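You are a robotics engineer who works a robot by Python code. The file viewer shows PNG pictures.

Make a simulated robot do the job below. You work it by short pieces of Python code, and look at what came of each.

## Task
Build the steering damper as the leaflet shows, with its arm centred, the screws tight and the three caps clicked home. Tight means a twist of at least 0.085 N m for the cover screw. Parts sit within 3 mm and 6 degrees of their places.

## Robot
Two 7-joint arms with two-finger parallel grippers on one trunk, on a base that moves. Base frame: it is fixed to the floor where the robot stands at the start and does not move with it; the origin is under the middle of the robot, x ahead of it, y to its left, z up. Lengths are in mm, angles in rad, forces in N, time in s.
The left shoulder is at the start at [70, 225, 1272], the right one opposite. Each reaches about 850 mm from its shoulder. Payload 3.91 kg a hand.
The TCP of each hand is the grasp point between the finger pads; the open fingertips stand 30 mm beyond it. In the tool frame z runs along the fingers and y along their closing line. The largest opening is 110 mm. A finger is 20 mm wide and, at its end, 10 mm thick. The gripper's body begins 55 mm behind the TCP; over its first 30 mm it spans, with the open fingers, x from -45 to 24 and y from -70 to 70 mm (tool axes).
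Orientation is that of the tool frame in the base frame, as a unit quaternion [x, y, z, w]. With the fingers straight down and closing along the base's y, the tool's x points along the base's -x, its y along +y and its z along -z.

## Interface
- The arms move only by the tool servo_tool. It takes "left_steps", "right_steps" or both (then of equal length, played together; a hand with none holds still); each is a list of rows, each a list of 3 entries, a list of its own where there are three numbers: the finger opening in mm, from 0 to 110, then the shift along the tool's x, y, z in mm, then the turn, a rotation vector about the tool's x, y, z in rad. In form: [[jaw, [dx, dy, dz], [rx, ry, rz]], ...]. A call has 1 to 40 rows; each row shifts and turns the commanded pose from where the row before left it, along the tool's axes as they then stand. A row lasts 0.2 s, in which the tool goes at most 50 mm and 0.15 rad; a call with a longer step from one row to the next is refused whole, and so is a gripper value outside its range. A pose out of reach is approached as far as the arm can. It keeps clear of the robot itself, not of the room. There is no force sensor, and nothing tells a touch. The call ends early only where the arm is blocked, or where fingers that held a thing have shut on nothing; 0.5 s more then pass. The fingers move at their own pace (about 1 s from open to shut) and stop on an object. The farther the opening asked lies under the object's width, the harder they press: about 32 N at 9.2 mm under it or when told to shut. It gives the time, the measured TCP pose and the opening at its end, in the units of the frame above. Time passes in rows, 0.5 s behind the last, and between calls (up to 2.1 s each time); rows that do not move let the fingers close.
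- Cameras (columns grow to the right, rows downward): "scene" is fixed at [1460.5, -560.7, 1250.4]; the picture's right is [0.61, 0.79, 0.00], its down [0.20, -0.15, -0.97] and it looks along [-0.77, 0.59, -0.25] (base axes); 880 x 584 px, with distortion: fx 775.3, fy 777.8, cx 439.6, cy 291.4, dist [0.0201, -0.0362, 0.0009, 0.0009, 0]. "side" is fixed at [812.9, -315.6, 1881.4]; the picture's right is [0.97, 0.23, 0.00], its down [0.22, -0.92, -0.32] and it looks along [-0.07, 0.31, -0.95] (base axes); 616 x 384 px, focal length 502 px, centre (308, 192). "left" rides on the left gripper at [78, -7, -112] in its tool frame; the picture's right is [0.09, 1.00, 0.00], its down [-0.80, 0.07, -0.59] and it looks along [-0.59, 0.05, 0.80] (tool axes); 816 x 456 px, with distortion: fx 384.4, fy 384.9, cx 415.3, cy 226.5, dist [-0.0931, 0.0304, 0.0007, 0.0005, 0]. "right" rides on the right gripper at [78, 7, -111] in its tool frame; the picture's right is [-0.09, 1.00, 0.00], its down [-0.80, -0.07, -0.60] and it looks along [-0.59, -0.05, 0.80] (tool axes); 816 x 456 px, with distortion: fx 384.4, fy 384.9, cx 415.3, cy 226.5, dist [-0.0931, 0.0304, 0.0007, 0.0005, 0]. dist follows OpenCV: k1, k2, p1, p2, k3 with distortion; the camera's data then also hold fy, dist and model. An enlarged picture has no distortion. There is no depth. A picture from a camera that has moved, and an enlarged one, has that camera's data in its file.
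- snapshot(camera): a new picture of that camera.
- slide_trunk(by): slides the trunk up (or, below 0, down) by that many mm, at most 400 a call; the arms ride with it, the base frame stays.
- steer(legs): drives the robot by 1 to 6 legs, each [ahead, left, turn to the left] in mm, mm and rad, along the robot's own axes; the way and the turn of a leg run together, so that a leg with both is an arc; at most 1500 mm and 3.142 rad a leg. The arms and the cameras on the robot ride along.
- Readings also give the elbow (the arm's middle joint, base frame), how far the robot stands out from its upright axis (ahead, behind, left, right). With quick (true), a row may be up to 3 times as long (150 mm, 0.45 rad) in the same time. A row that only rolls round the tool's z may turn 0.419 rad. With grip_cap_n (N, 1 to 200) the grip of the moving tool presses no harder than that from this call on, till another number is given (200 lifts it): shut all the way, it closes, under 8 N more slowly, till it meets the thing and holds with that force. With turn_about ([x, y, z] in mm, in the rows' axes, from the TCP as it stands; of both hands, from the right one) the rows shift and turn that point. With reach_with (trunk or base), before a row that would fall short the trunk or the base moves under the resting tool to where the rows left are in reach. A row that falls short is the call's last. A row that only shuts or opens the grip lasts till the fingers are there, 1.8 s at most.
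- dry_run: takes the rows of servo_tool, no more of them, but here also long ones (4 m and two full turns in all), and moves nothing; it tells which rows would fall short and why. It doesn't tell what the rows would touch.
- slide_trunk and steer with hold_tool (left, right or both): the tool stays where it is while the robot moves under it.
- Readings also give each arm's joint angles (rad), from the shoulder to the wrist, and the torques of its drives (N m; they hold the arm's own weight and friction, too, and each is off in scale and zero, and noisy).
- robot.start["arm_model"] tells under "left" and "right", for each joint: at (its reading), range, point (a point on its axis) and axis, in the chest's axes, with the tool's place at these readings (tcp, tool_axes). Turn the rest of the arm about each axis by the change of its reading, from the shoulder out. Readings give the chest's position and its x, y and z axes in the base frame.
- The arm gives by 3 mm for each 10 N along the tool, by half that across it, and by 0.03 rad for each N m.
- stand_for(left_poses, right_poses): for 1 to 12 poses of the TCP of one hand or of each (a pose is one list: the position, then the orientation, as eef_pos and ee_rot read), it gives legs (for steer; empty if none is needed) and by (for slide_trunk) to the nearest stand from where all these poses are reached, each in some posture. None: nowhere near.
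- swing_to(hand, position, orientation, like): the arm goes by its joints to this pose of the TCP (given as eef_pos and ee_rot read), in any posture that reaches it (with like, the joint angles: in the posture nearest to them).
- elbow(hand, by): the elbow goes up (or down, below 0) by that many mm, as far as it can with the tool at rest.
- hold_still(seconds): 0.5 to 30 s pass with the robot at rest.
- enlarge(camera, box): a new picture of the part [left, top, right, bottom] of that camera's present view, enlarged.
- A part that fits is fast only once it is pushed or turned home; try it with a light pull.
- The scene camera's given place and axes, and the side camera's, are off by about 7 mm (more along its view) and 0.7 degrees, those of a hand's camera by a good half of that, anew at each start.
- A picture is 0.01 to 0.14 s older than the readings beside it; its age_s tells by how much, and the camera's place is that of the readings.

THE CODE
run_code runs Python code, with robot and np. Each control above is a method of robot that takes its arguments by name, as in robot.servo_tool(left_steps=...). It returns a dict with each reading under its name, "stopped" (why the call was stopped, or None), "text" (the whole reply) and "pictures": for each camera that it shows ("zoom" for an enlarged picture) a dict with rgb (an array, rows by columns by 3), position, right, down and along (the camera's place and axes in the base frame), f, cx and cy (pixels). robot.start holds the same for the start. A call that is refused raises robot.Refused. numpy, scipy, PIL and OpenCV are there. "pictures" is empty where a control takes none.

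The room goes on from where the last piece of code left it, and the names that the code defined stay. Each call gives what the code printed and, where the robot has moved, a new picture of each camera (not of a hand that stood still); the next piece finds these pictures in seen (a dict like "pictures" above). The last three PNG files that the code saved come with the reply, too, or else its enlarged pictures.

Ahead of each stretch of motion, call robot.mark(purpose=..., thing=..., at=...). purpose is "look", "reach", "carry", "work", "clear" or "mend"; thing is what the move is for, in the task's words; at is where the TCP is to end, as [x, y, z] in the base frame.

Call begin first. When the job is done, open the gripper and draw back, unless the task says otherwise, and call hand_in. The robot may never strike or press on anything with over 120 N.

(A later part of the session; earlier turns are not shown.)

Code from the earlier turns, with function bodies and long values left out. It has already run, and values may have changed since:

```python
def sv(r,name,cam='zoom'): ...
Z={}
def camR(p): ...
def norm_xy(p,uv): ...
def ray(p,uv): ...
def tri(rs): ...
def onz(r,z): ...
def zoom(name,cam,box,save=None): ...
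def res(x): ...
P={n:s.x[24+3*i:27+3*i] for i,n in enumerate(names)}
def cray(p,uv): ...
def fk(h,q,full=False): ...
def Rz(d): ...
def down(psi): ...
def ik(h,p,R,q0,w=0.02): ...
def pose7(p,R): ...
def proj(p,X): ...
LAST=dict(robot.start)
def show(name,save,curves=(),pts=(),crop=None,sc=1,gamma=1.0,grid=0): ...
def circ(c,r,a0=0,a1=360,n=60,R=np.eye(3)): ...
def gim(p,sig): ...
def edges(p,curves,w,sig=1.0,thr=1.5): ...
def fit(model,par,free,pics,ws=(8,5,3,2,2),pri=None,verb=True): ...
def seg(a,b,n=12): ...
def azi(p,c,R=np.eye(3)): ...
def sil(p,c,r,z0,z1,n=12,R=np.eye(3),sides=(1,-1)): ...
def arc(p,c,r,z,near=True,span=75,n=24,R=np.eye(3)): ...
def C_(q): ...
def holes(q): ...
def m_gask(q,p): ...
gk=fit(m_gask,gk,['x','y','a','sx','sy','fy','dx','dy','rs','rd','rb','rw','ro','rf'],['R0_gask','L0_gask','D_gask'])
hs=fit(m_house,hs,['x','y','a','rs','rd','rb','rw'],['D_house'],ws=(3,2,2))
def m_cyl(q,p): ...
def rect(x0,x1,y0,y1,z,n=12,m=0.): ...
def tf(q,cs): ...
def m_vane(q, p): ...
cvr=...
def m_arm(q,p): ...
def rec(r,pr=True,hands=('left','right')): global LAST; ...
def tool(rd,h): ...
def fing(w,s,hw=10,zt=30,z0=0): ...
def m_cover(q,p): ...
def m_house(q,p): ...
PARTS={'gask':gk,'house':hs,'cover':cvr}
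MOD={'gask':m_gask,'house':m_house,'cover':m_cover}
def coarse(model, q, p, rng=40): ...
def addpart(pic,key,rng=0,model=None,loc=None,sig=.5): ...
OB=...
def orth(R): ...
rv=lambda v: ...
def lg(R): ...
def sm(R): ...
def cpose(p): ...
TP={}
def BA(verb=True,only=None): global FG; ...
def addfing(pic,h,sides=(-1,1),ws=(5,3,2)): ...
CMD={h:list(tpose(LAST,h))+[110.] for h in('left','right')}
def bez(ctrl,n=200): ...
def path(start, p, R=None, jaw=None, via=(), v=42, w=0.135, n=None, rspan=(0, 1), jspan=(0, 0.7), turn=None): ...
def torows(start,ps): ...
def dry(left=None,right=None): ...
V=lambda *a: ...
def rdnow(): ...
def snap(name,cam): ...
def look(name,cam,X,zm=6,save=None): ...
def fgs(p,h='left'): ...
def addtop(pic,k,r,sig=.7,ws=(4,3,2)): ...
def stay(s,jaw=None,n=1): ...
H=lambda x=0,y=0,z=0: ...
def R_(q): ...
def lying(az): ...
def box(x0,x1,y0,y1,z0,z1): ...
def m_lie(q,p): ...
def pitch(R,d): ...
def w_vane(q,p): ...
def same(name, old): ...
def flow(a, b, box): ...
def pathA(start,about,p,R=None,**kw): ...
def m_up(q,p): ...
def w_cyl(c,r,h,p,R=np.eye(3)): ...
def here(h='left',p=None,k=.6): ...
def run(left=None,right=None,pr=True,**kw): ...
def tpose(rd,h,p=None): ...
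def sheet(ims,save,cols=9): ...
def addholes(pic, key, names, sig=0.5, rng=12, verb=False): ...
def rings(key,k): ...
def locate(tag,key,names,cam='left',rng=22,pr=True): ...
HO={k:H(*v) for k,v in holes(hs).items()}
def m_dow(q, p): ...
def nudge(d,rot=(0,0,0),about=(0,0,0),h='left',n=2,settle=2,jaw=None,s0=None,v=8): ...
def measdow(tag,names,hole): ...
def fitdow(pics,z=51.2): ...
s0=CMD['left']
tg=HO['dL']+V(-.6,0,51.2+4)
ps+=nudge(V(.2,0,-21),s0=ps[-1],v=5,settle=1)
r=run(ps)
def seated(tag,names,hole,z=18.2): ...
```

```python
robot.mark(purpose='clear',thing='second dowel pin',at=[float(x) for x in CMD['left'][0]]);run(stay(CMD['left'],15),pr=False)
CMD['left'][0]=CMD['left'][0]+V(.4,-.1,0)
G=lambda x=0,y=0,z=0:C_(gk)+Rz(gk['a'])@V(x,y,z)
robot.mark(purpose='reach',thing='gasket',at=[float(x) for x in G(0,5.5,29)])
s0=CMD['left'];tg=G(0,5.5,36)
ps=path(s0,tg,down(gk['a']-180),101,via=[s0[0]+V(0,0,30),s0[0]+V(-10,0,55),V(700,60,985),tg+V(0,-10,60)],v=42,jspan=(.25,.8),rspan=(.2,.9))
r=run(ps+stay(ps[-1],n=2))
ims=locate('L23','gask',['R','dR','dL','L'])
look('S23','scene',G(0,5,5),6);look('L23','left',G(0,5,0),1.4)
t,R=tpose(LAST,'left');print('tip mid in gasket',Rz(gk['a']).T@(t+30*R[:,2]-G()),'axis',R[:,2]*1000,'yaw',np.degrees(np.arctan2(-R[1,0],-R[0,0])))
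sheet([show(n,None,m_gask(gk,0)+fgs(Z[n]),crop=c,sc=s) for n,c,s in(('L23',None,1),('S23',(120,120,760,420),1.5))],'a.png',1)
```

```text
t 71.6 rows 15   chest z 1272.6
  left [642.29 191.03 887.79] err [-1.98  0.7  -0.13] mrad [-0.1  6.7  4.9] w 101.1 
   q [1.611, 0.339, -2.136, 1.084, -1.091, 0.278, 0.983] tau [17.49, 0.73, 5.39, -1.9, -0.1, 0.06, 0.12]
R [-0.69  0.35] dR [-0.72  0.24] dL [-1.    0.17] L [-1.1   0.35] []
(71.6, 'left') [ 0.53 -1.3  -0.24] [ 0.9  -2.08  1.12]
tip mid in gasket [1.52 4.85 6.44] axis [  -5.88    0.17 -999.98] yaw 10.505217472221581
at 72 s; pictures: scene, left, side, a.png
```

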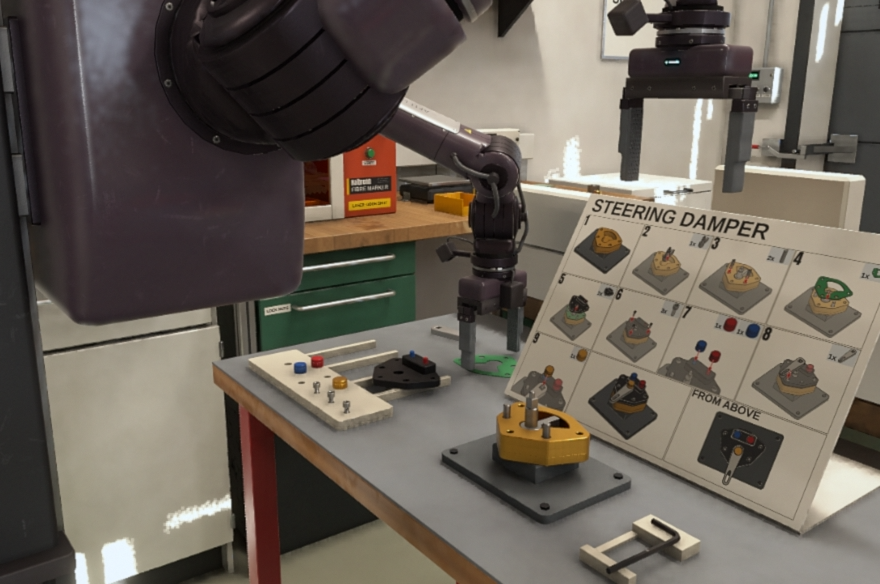

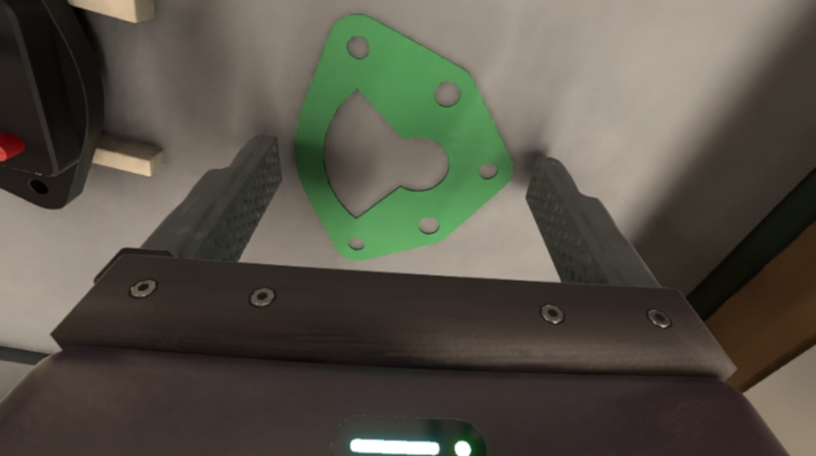

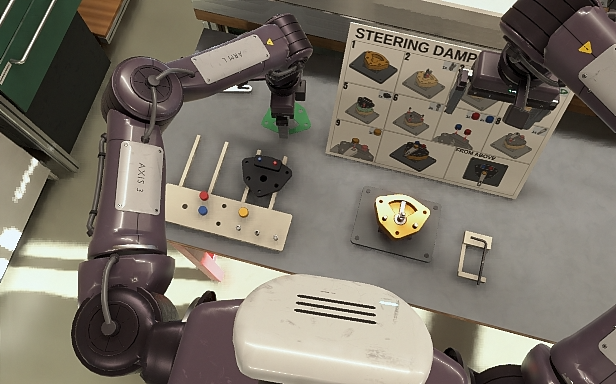

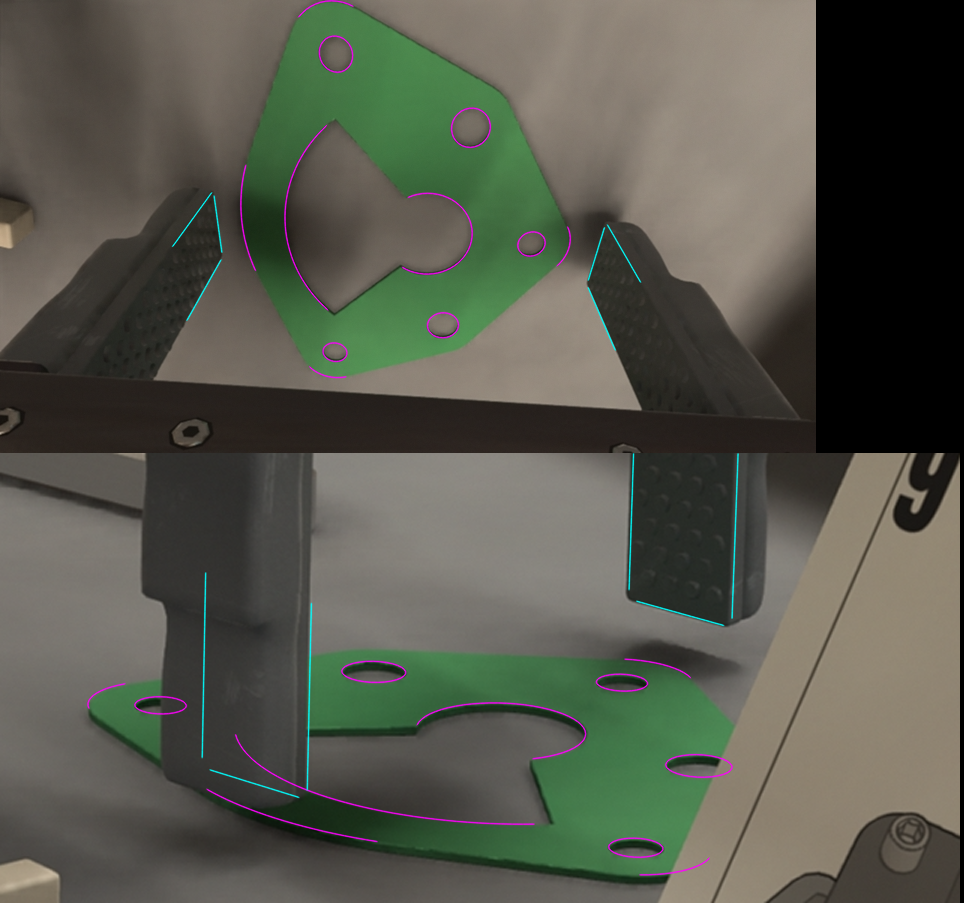

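```python
r=run(nudge(Rz(gk['a'])@V(-1.4,.65,-8.6),(0,-.005,-.004),(0,0,30),n=3,settle=1))
r=run(stay(CMD['left'],0),grip_cap_n=7)
def gview(tag):
    look('S'+tag,'scene',G(0,5,5),6);look('L'+tag,'left',G(0,5,0),1.4)
    sheet([show(n,None,m_gask(gk,0)[:5]+fgs(Z[n]),crop=c,sc=s) for n,c,s in(('L'+tag,(120,0,700,453),1),('S'+tag,(150,170,700,420),1.8))],'a.png',2)
gview('24')
```

```text
t 72.5 rows 4   chest z 1272.6
  left [643.69 189.18 880.17] err [-1.92 -0.77  0.85] mrad [3.4 5.1 0.8] w 101.0 
   q [1.595, 0.339, -2.135, 1.079, -1.073, 0.269, 0.974] tau [15.23, -0.77, 4.72, -1.75, -0.31, 0.39, 0.05]
t 73.9 rows 1   chest z 1273.2
  left [644.28 189.67 880.21] err [-1.34 -0.27  0.89] mrad [ 0.1  5.9 -2.4] w 92.6 
   q [1.593, 0.333, -2.136, 1.07, -1.075, 0.274, 0.97] tau [15.07, 1.07, 4.41, -1.41, -0.04, -0.14, 0.18]
at 74 s; pictures: scene, left, side, a.png
```

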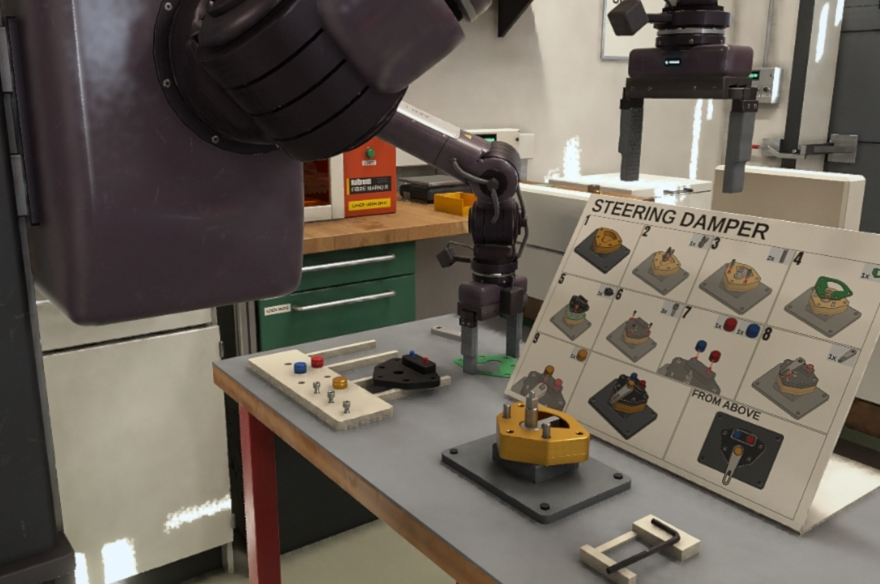

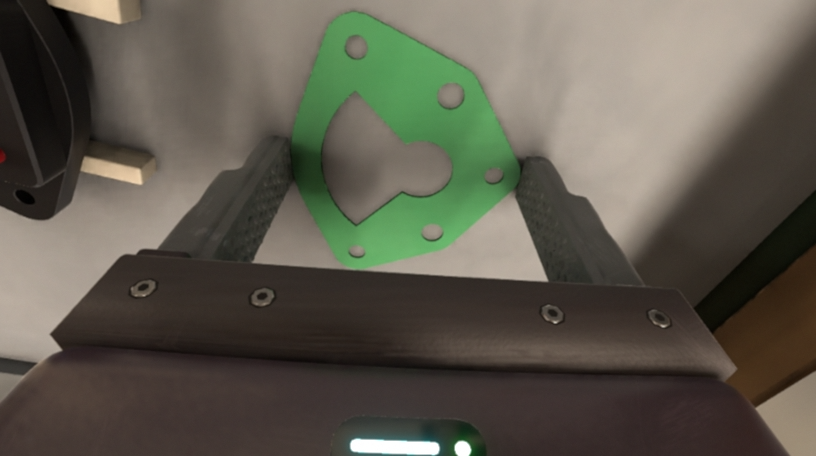

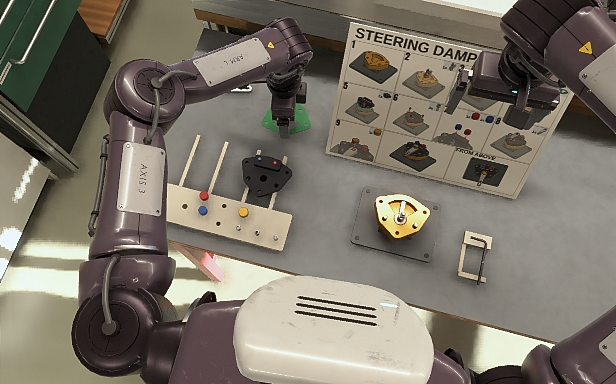

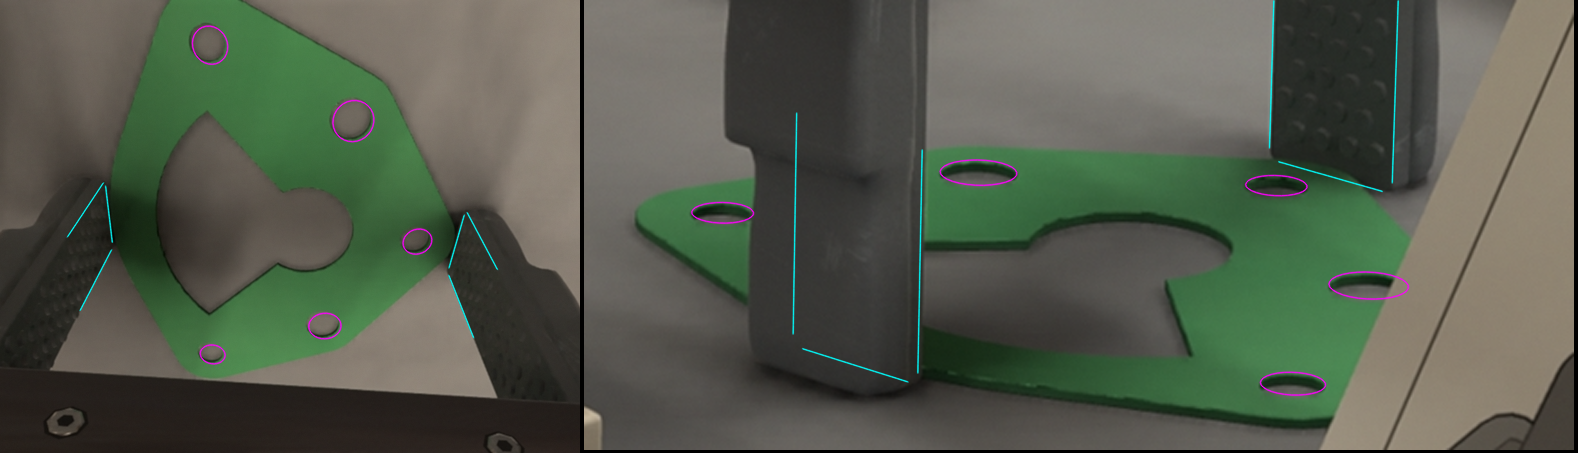

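```python
robot.mark(purpose='carry',thing='gasket',at=[float(x) for x in H(0,5.5,30)])
def inhand(pic,model,q0,h='left',free=('x','y','z','tx','ty','tz'),ws=(6,4,3,2,2)):
    p=Z[pic];q=fit(model,dict(q0,tx=0,ty=0,tz=0),list(free),[p],ws=ws);t,R=tpose(p['rd'],h);return R.T@(C_(q)-t),R.T@R_(q),q
def placed(q0,c,Rr,h='left'):
    t,R=tpose(LAST,h);c=t+R@c;return dict(q0,x=c[0],y=c[1],z=c[2],B=R@Rr,a=0,tx=0,ty=0,tz=0)
cg,Rg,q=inhand('L24',m_gask,gk);print(cg,np.degrees(lg(Rg@np.diag([1.,-1,-1]))))
r=run(nudge(V(0,0,11),n=3,settle=1))
look('L25','left',G(0,5,10),1.3);look('S25','scene',G(0,5,5),6)
cg,Rg,q=inhand('L25',m_gask,placed(gk,cg,Rg));print(cg,np.degrees(lg(Rg@np.diag([1.,-1,-1]))))
sheet([show(n,None,m_gask(q,0)[:5],crop=c,sc=s) for n,c,s in(('L25',(120,0,700,453),.8),('S25',(150,130,700,400),1.3))],'a.png',2)
```

```text
{'x': np.float64(642.96), 'y': np.float64(194.92), 'z': np.float64(852.13), 'tx': -0.17, 'ty': 0.15, 'tz': -0.04} med 0.22 n 275 / 286
[ 0.37  5.39 28.08] [ 0.15  0.12 -0.33]
t 75.8 rows 4   chest z 1275.0
  left [645.21 188.71 890.4 ] err [-0.41 -1.23  0.08] mrad [-0.8  5.8  0.1] w 92.6 
   q [1.614, 0.346, -2.126, 1.098, -1.094, 0.271, 0.977] tau [17.32, -0.14, 5.46, -1.97, -0.22, 0.06, 0.13]
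{'x': np.float64(644.03), 'y': np.float64(193.99), 'z': np.float64(861.77), 'tx': 0.38, 'ty': -0.5, 'tz': 0.04} med 0.24 n 286 / 286
[ 0.22  5.42 28.63] [-0.13 -0.44 -0.37]
at 76 s; pictures: scene, left, side, a.png
```

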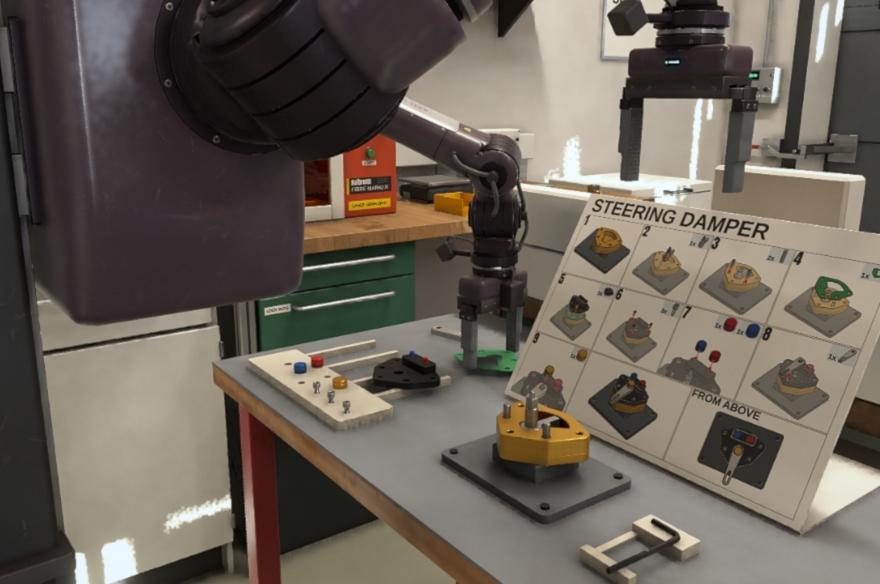

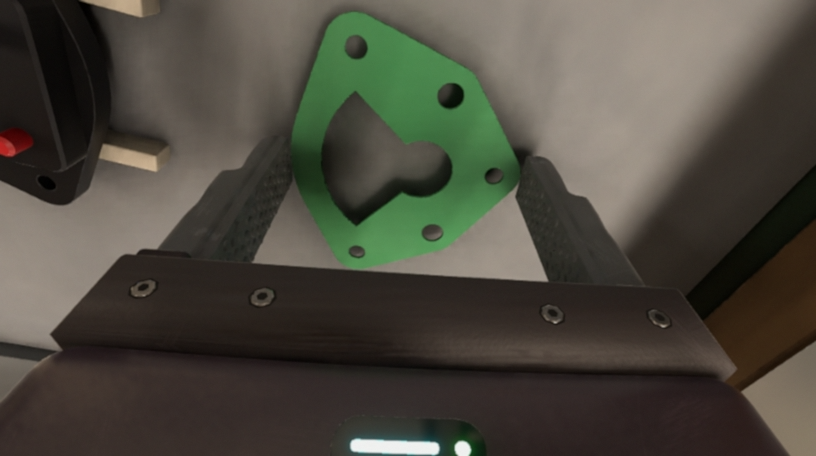

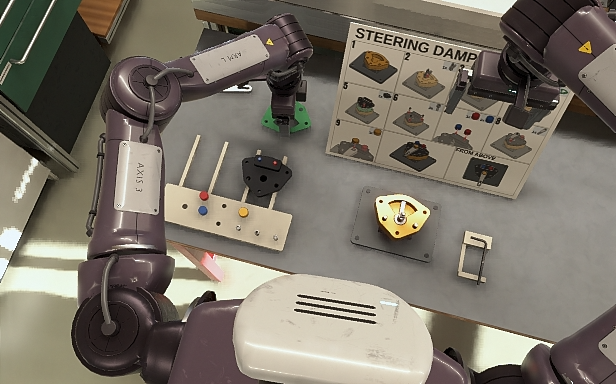

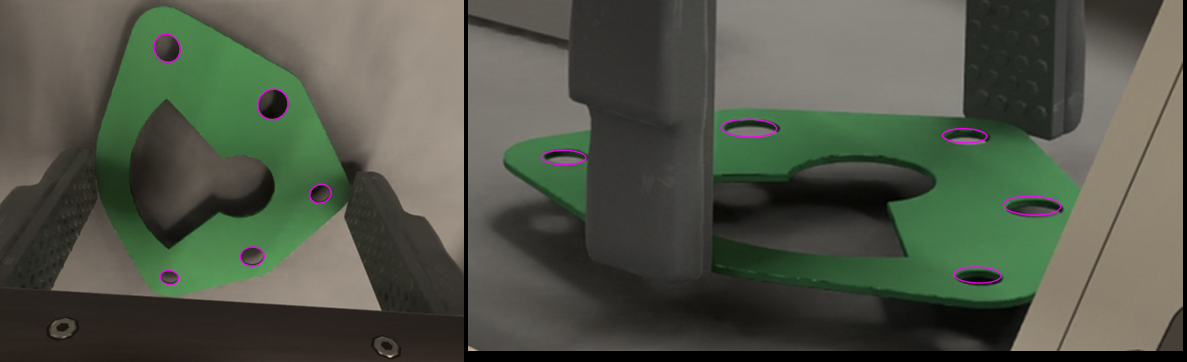

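```python
def leafgap(ps,extra=()):
    pts=[(78,-7,-112,28),(0,0,-190,60),(0,0,-260,55)]+[(x,y,z,0) for x in(-45,24) for y in(-70,70) for z in(-55,-100)]+list(extra);m=1e9
    for p,R,j in ps:
        for x,y,z,r in pts:
            X=p+R@V(x,y,z);n=((122+.55*(X[2]-850)-.03*(X[0]-750))-X[1])/1.14;dx=max(748-X[0],X[0]-1178,0);dz=max(X[2]-1120,0)
            m=min(m,np.linalg.norm([max(n,0),dx,dz])-r)
    return round(m)
s0=CMD['left'];h0=s0[0]+s0[1]@cg;Rt=down(hs['a']+180-.3)
ps=pathA(s0,cg,H(0,0,48),Rt,turn=-192,via=[h0+V(0,-10,35),V(650,100,915),V(730,20,935),V(820,-5,965),H(-8,0,56)],rspan=(.05,.95),w=.147,v=25)
ps+=pathA(ps[-1],cg,H(0,0,20),v=10);ps+=stay(ps[-1],n=2)
print(len(ps),leafgap(ps,[(0,0,30,66)]));assert leafgap(ps,[(0,0,30,66)])>15
r=run(ps)
look('L26','left',H(0,5,15),1.3);look('S26','scene',H(0,0,15),6)
cg,Rg,q=inhand('L26',lambda q,p:m_gask(q,p)[:5]+m_gask(q,p)[6:],placed(gk,cg,Rg));print(cg,np.degrees(lg(Rg@np.diag([1.,-1,-1]))))
dw=[(circ(HO[k]+V(0,0,15),3),1) for k in('dL','dR')]
sheet([show(n,None,m_gask(q,0)[:5]+dw,crop=c,sc=s) for n,c,s in(('L26',(120,0,700,453),1),('S26',(60,130,840,450),1.4))],'a.png',2)
```

```text
36 34
t 83.5 rows 36   chest z 1272.5
  left [929.85  -3.81 955.24] err [-0.46 -0.55 -1.75] mrad [-2.3 -0.2  6.7] w 92.6 
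   q [1.957, -0.223, -2.133, 1.571, -0.918, 0.374, -1.36] tau [12.66, 5.94, 5.55, -2.95, -0.1, 0.17, 0.14]
{'x': np.float64(929.98), 'y': np.float64(-9.32), 'z': np.float64(926.1), 'tx': 0.18, 'ty': 0.03, 'tz': 0.07} med 0.41 n 246 / 246
[ 0.26  5.45 29.15] [ 0.05 -0.48 -0.44]
at 84 s; pictures: scene, left, side, a.png
```

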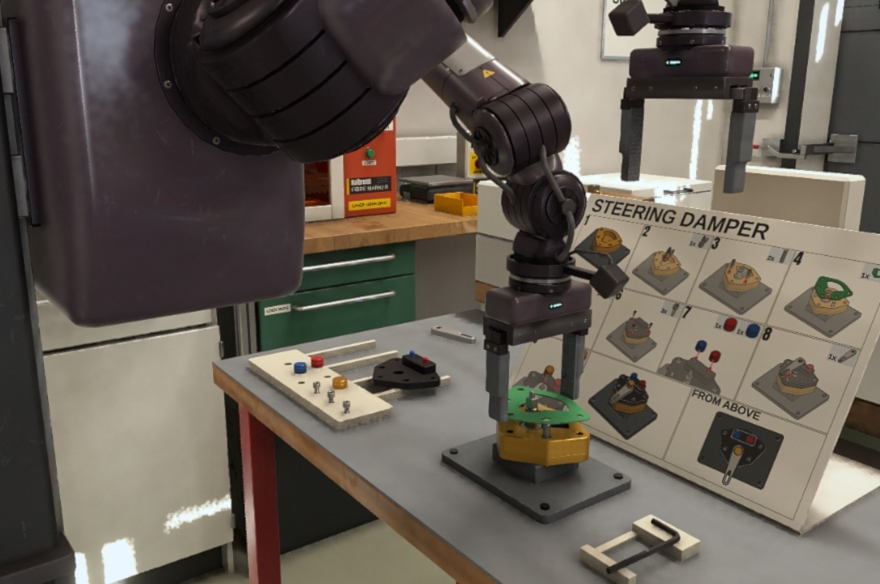

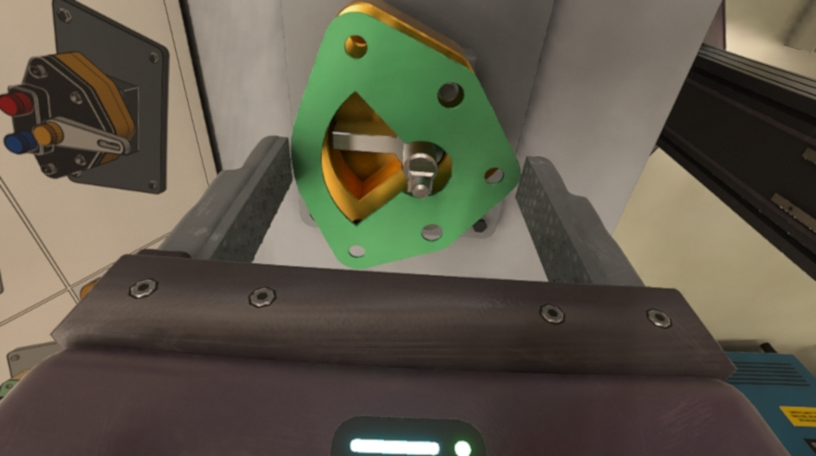

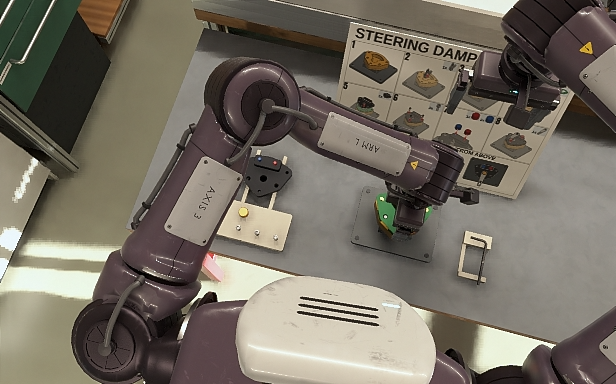

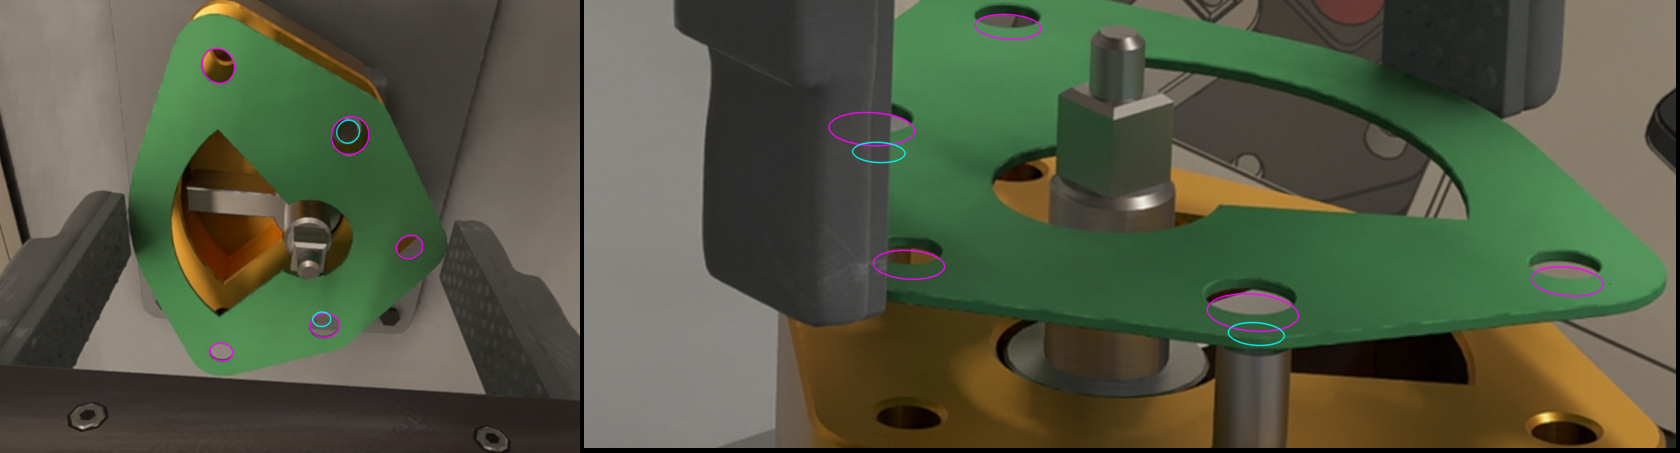

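```python
c=H(0,0,38.5);q=fit(lambda q,p:[circ(C_(q),q['r'])],dict(x=c[0],y=c[1],z=c[2],r=2.1),['x','y','z','r'],['S14','D14','S26'],ws=(2,2,1.5));P['tip']=C_(q);print(P['tip']-H())
look('L26t','left',P['tip'],5);look('L26d','left',HO['dR']+V(0,0,15),5)
addtop('L26t','tip',2.05,ws=(12,8,5,3))
cg=V(.35,5.42,28.4);Rg=rv(np.radians([0,-.4,-.38]))@np.diag([1.,-1,-1])
def m_g2(q,p): m=m_gask(q,p);return [m[0],m[1],m[2],m[4]]
q=placed(gk,cg,Rg);q=fit(m_g2,coarse(m_g2,q,Z['S26'],12),['x','y'],['S26'],ws=(3,2,2))
for k in('L','R','F','dR'):
    TP['g'+k]=cg+Rg@holes(gk)[k];OB.append(('S26','tool','left','g'+k,proj(Z['S26'],tf(q,[holes(gk)[k]])[0])[0],1.))
BA(only=LAST['t']);q=placed(gk,cg,Rg)
for k in('dL','dR'): print(k,tf(q,[holes(gk)[k]])[0]-HO[k])
sheet([show(n,None,m_gask(q,0)[:5]+dw+[(circ(P['tip'],2.05),1)],crop=c,sc=s,gamma=.7) for n,c,s in(('L26t',(290,100,530,350),1),('L26d',(290,100,530,350),1),('S26',(150,100,840,350),1))],'a.png',3)
```

```text
{'x': np.float64(930.3), 'y': np.float64(-9.13), 'z': np.float64(946.49), 'r': 2.0} med 0.08 n 179 / 180
[-0.06 -0.46 38.13]
tip [0.68 0.05 0.  ] 2.19
{'x': np.float64(928.16), 'y': np.float64(-7.84)} med 0.49 n 115 / 120
[]
(83.5, 'left') [ 0.31 -1.53  1.04] [-0.15  0.24  0.  ]
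dL [-0.49 -0.89 19.53]
dR [-0.48 -0.41 19.09]
at 84 s; pictures: a.png
```

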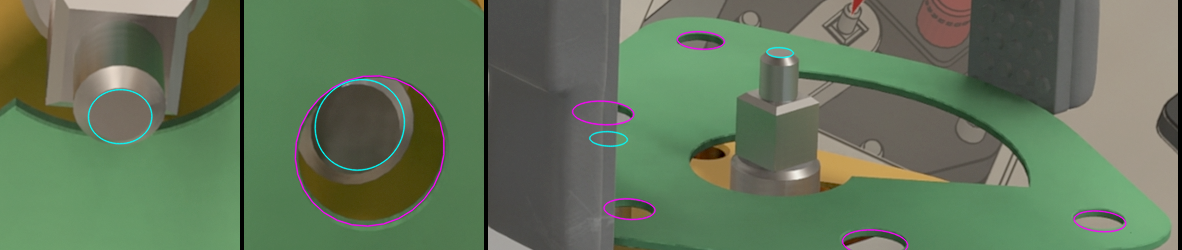

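```python
ps=nudge(V(.6,.5,-1.5),(0,-.005,-.004),cg,n=2,settle=1);ps+=nudge(V(0,0,-16.4),s0=ps[-1],v=4,settle=1)
r=run(ps)
look('L27','left',H(0,5,0),1.3);look('S27','scene',H(0,0,8),6)
gs=dict(gk,x=hs['x'],y=hs['y'],z=hs['z']+1.5,a=hs['a'])
sheet([show(n,None,m_gask(gs,0),crop=c,sc=s) for n,c,s in(('L27',(120,0,700,453),.9),('S27',(100,170,840,470),1.3))],'a.png',2)
```

```text
t 85.6 rows 10   chest z 1270.9
  left [931.27  -3.37 938.43] err [ 0.48 -0.62 -0.65] mrad [-3.   5.9  2.4] w 92.6 
   q [1.878, -0.22, -2.121, 1.531, -0.963, 0.321, -1.414] tau [12.71, 4.11, 5.7, -2.68, -0.05, 0.09, 0.09]
at 86 s; pictures: scene, left, side, a.png
```

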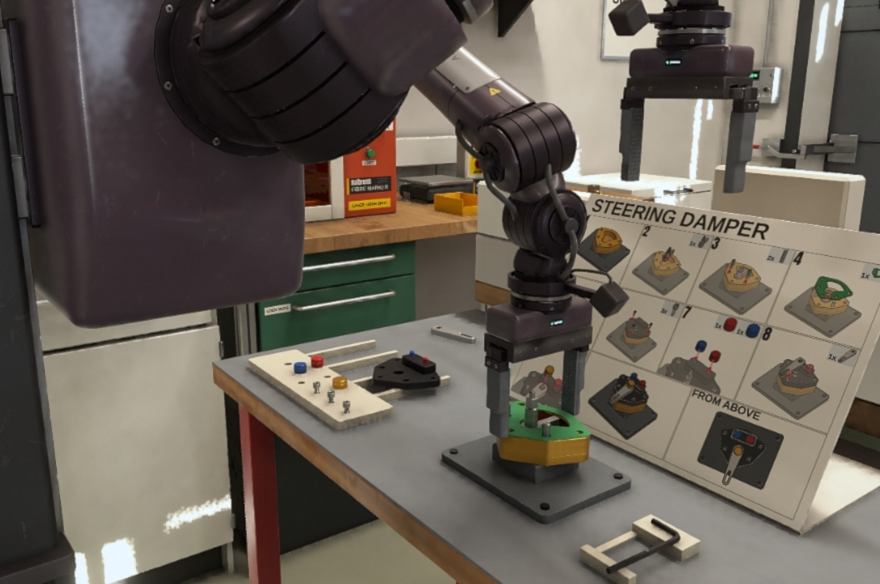

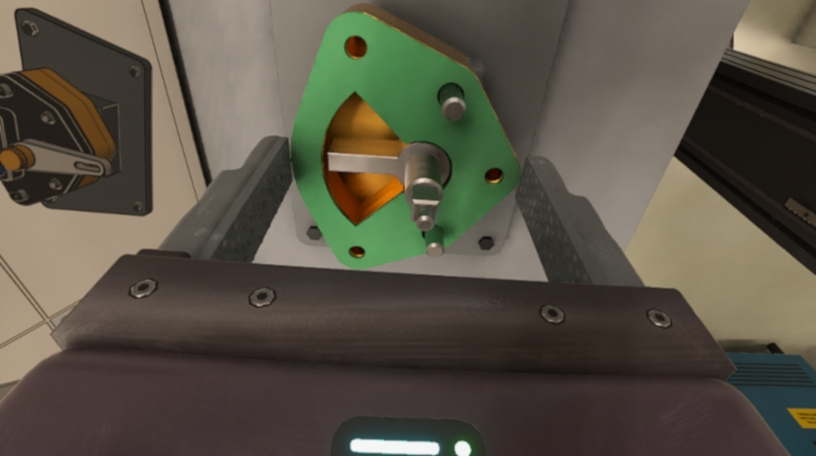

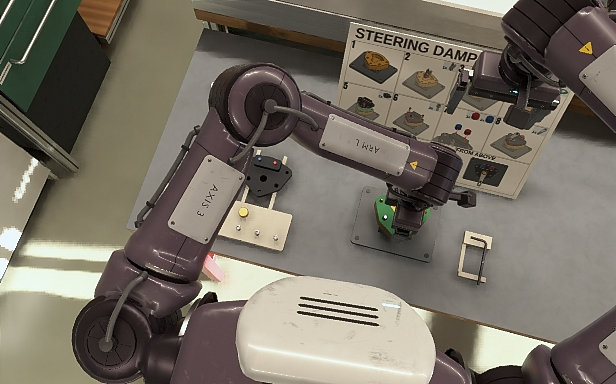

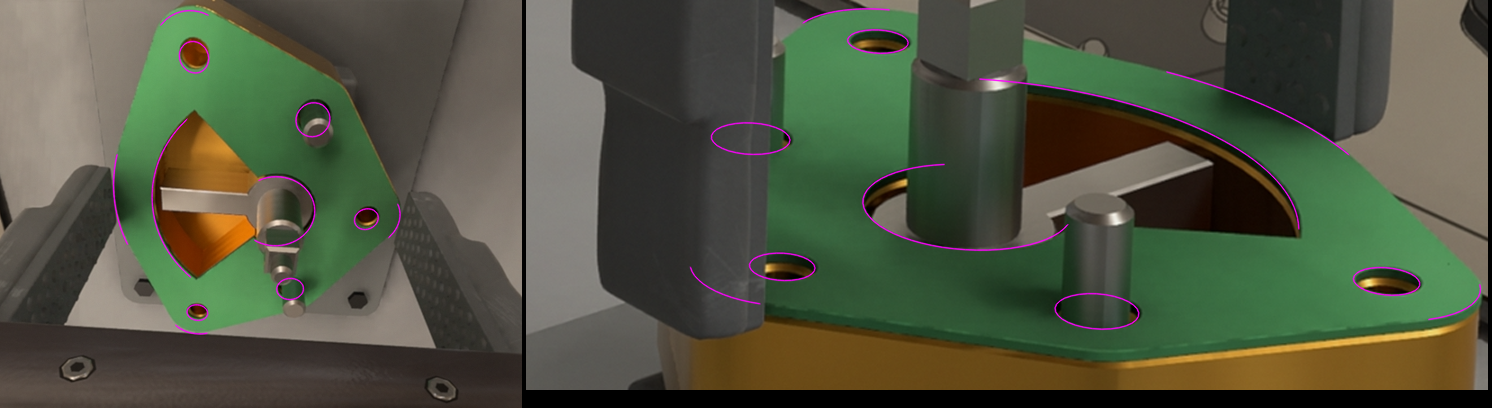

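```python
robot.mark(purpose='clear',thing='gasket',at=[float(x) for x in CMD['left'][0]]);run(stay(CMD['left'],104),pr=False)
cv=dict(cvr);PARTS['cov2']=cv;MOD['cov2']=m_cover
K=lambda x=0,y=0,z=0:C_(cv)+Rz(cv['a'])@V(x,y,z)
robot.mark(purpose='reach',thing='cover',at=[float(x) for x in K(0,34,31.5)])
s0=CMD['left'];tg=K(.3,34,58)
ps=path(s0,tg,down(cv['a']-90),72,via=[s0[0]+V(0,0,35),s0[0]+V(-5,0,62),s0[0]+V(-70,5,62),tg+V(60,-10,45),tg+V(0,0,30)],v=42,jspan=(.45,.85),rspan=(.25,.95))
print(len(ps),leafgap(ps));r=run(ps+stay(ps[-1],n=1),grip_cap_n=200)
look('S28','scene',K(0,15,10),6);look('L28','left',K(0,15,0),1.5);look('S28h','scene',H(0,0,8),6);look('D28h','side',H(0,0,8),6)
addpart('S28','cov2',6);locate('L28','cov2',['C','dL','dR','F'],pr=False);BA(False)
t,R=tpose(LAST,'left');print('tip mid in cover',Rz(cv['a']).T@(t+30*R[:,2]-K()),'axis',R[:,2]*1000,'yaw',np.degrees(np.arctan2(-R[1,0],-R[0,0])),cv['a'])
for k in('dL','dR'):
    c=H(*holes(hs)[k])+V(0,0,15);q=fit(lambda q,p:[circ(C_(q),3)],dict(x=c[0],y=c[1],z=c[2]),['x','y','z'],['S28h','D28h'],ws=(3,2,1.5),verb=False);P['t'+k]=C_(q);print(k,C_(q)-c)
sheet([show(n,None,m_cover(cv,0)+fgs(Z[n])+tf(cv,rect(-29,29,22,46,11)),crop=c,sc=s,gamma=.7) for n,c,s in(('L28',(120,0,700,453),.8),('S28',(150,100,730,440),1))]+[show('D28h',None,crop=(130,40,490,340),sc=1.2)],'a.png',3)
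```

```text
20 91
t 91.3 rows 21   chest z 1273.4
  left [637.73  57.41 929.21] err [ 0.37 -1.03 -0.99] mrad [-3.  -0.3 -2. ] w 72.0 
   q [1.859, 0.651, -2.215, 1.824, -1.066, 0.108, -0.478] tau [13.12, -1.47, 6.38, -1.11, -0.08, 0.04, 0.15]
S28 {'x': np.float64(632.31), 'y': np.float64(25.98), 'z': np.float64(870.96), 'a': np.float64(-1.73), 'tx': -0.12, 'ty': 0.06} med 0.24 n 265 / 265
tip mid in cover [ 0.36 33.38 27.49] axis [  -0.29   -3.3  -999.99] yaw -91.73937144559545 -1.8207164125398716
dL [ 0.37 -0.26  0.02]
dR [-0.39  0.2   0.02]
at 91 s; pictures: scene, left, side, a.png
```

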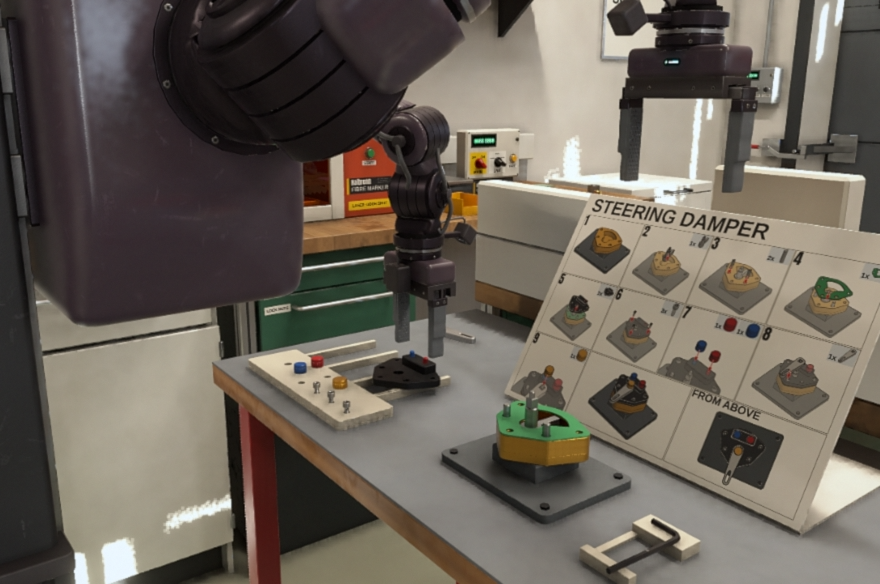

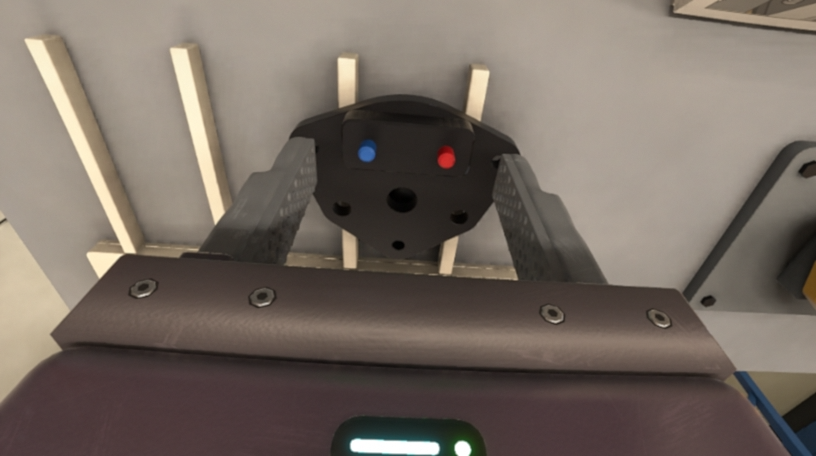

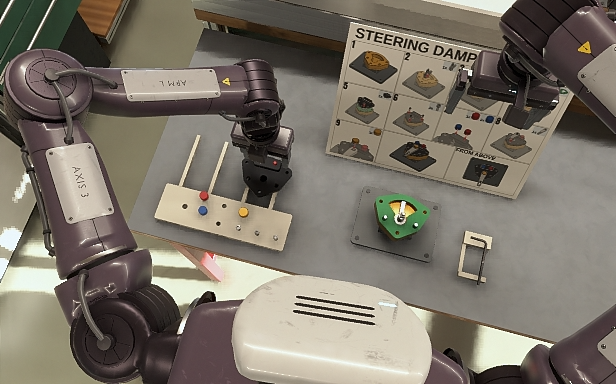

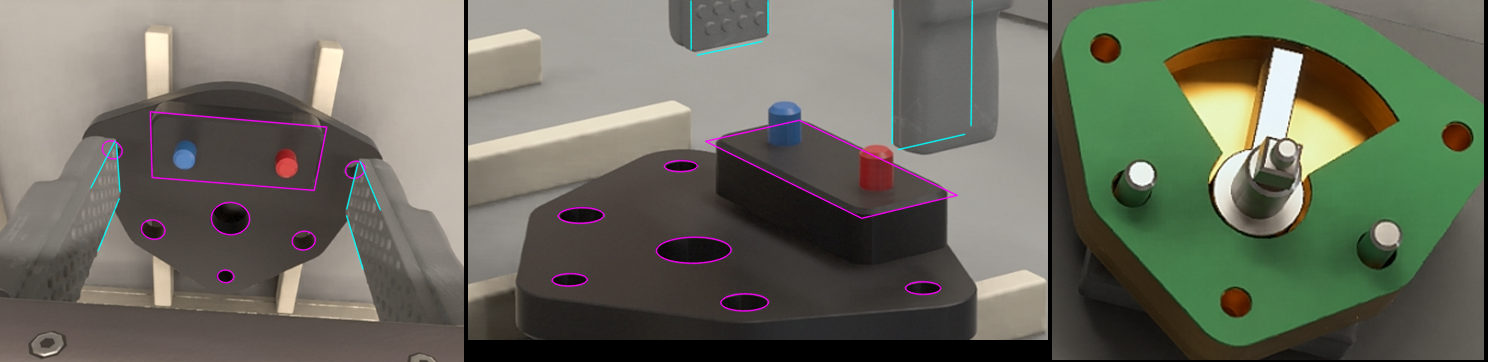

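```python
ps=nudge(V(-.3,.4,-26),(.002,0,0),v=12,settle=0);ps+=stay(ps[-1],0);r=run(ps,pr=False);print(r['left_gripper_width'])
t,R=tpose(LAST,'left');cc=R.T@(K()-t);Rc=R.T@Rz(cv['a'])
look('L29','left',K(0,10,0),2)
robot.mark(purpose='carry',thing='cover',at=[float(x) for x in H(0,34,42)])
r=run(nudge(V(0,0,8),n=3,settle=1))
look('L30','left',K(0,10,8),2);look('S30','scene',K(0,15,10),6)
def m_c2(q,p): return m_cover(q,p)[3:]
print(cc,flow('L29','L30',(330,250,490,340)))
cc,Rc,q=inhand('L30',m_c2,placed(cv,cc,Rc),free=('x','y','tz'));print(cc)
sheet([show(n,None,m_cover(q,0),crop=c,sc=s,gamma=.6) for n,c,s in(('L30',(120,0,700,453),.8),('S30',(150,100,730,440),1))],'a.png',3)
```

```text
57.5
t 94.5 rows 4   chest z 1273.4
  left [637.02  57.14 911.18] err [-0.05 -1.71 -1.02] mrad [-3.6  4.  -0.8] w 57.5 
   q [1.813, 0.635, -2.22, 1.798, -1.044, 0.077, -0.485] tau [14.4, -1.28, 6.69, -0.83, -0.25, 0.24, 0.15]
[-34.13   0.07  31.12] (array([0.43, 5.87]), 0.827)
{'x': np.float64(635.81), 'y': np.float64(24.16), 'tz': 0.03} med 0.25 n 99 / 100
[-32.95  -0.13  31.12]
at 95 s; pictures: scene, left, side, a.png
```

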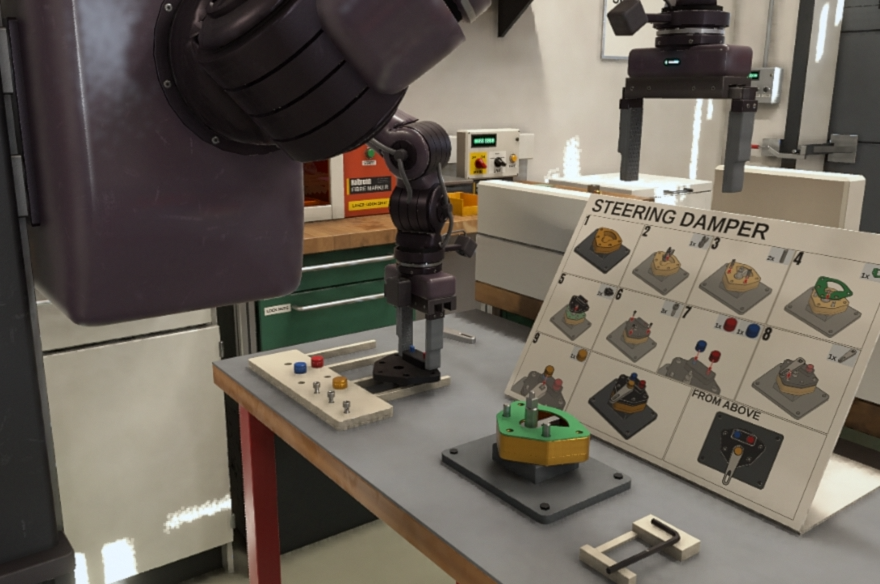

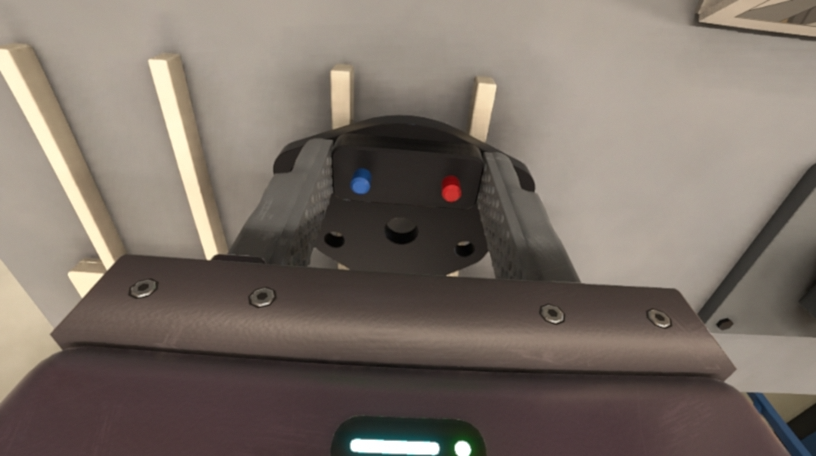

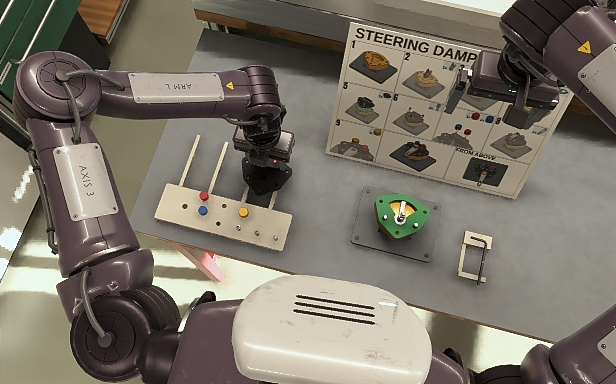

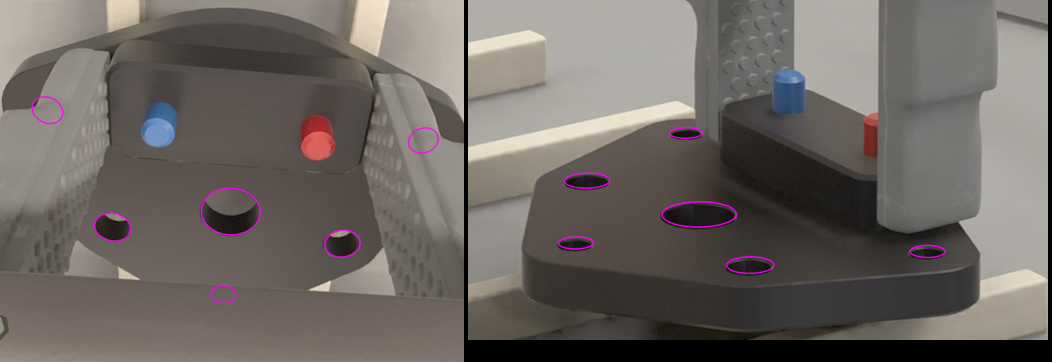

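```python
CMD['left'][0]=CMD['left'][0]+V(.3,-1.2,-.7);CMD['left'][1]=rv([-.003,.002,0])@CMD['left'][1]
s0=CMD['left'];h0=s0[0]+s0[1]@cc;Rt=Rz(hs['a'])@Rc.T
ps=pathA(s0,cc,H(0,0,55),Rt,via=[h0+V(0,0,20),V(760,5,950),V(850,-8,975),H(-5,0,67)],v=32)
ps+=pathA(ps[-1],cc,H(0,0,42.5),v=6);ps+=stay(ps[-1],n=2)
print(np.array([p+R@cc for p,R,j in ps])[6:15],leafgap(ps))
r=run(ps)
def meascov(tag,idx=(1,2,3,4,5)):
    q=placed(cv,cc,Rc);look('L'+tag,'left',C_(q),2.2);look('S'+tag,'scene',C_(q)-V(0,0,12),6);look('D'+tag,'side',C_(q),6)
    def m(q,p):
        c=m_cover(q,p);return [c[i] for i in (idx if p['cam']=='scene' else [i for i in idx if i>2])]
    pS=Z['S'+tag];q=coarse(m,q,pS,12);q=fit(m,q,['x','y','z','tx','ty','tz'],[pS],ws=(3,2,2),pri=dict(z=3),verb=False)
    hl=list(holes(cv).items())+[('C',(0,0,0))]
    for i in idx:
        k,c=hl[i];TP['c'+k]=cc+Rc@c;OB.append(('S'+tag,'tool','left','c'+k,proj(pS,tf(q,[c])[0])[0],1.))
    print('scene tilt',1000*R_(q)[:2,2]);return m
OB[:]=[o for o in OB if o[1]!='tool' and o[2]!='tip']
m=meascov('31');BA(only=LAST['t']);q=placed(cv,cc,Rc)
print('C',C_(q)-H(),[tf(q,[V(*holes(cv)[k])-[0,0,9]])[0]-P['t'+k] for k in('dL','dR')],1000*R_(q)[:2,2])
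sheet([show(n,None,m_cover(q,0)+[(circ(P['tip'],2.05),1)],crop=c,sc=s,gamma=.6) for n,c,s in(('L31',(120,60,700,400),1),('S31',(130,100,810,540),.8),('D31',(150,100,450,340),1.5))],'a.png',3)
```

```text
[[789.79   0.95 957.07]
 [820.33  -2.92 965.1 ]
 [851.53  -5.75 970.6 ]
 [883.18  -7.37 973.32]
 [910.83  -8.12 972.33]
 [926.62  -8.36 967.35]
 [930.22  -8.42 963.22]
 [930.22  -8.42 959.64]
 [930.22  -8.42 954.3 ]] 86
t 98.9 rows 18   chest z 1270.6
  left [930.48  25.6  981.59] err [-0.86  1.13 -0.29] mrad [ 4.5 -0.7 -5.4] w 57.5 
   q [1.82, -0.147, -1.934, 1.436, -1.208, 0.288, -0.01] tau [13.6, 4.16, 6.62, -2.62, -0.1, 0.32, 0.03]
scene tilt [-2.41 -4.5 ]
[]
(98.9, 'left') [-0.32 -1.57 -1.04] [ 0.31 -0.21  0.28]
C [-1.91  0.37 40.97] [array([-2.32,  0.83, 16.9 ]), array([-1.56,  0.03, 16.95])] [-1.   -3.25]
at 99 s; pictures: scene, left, side, a.png
```

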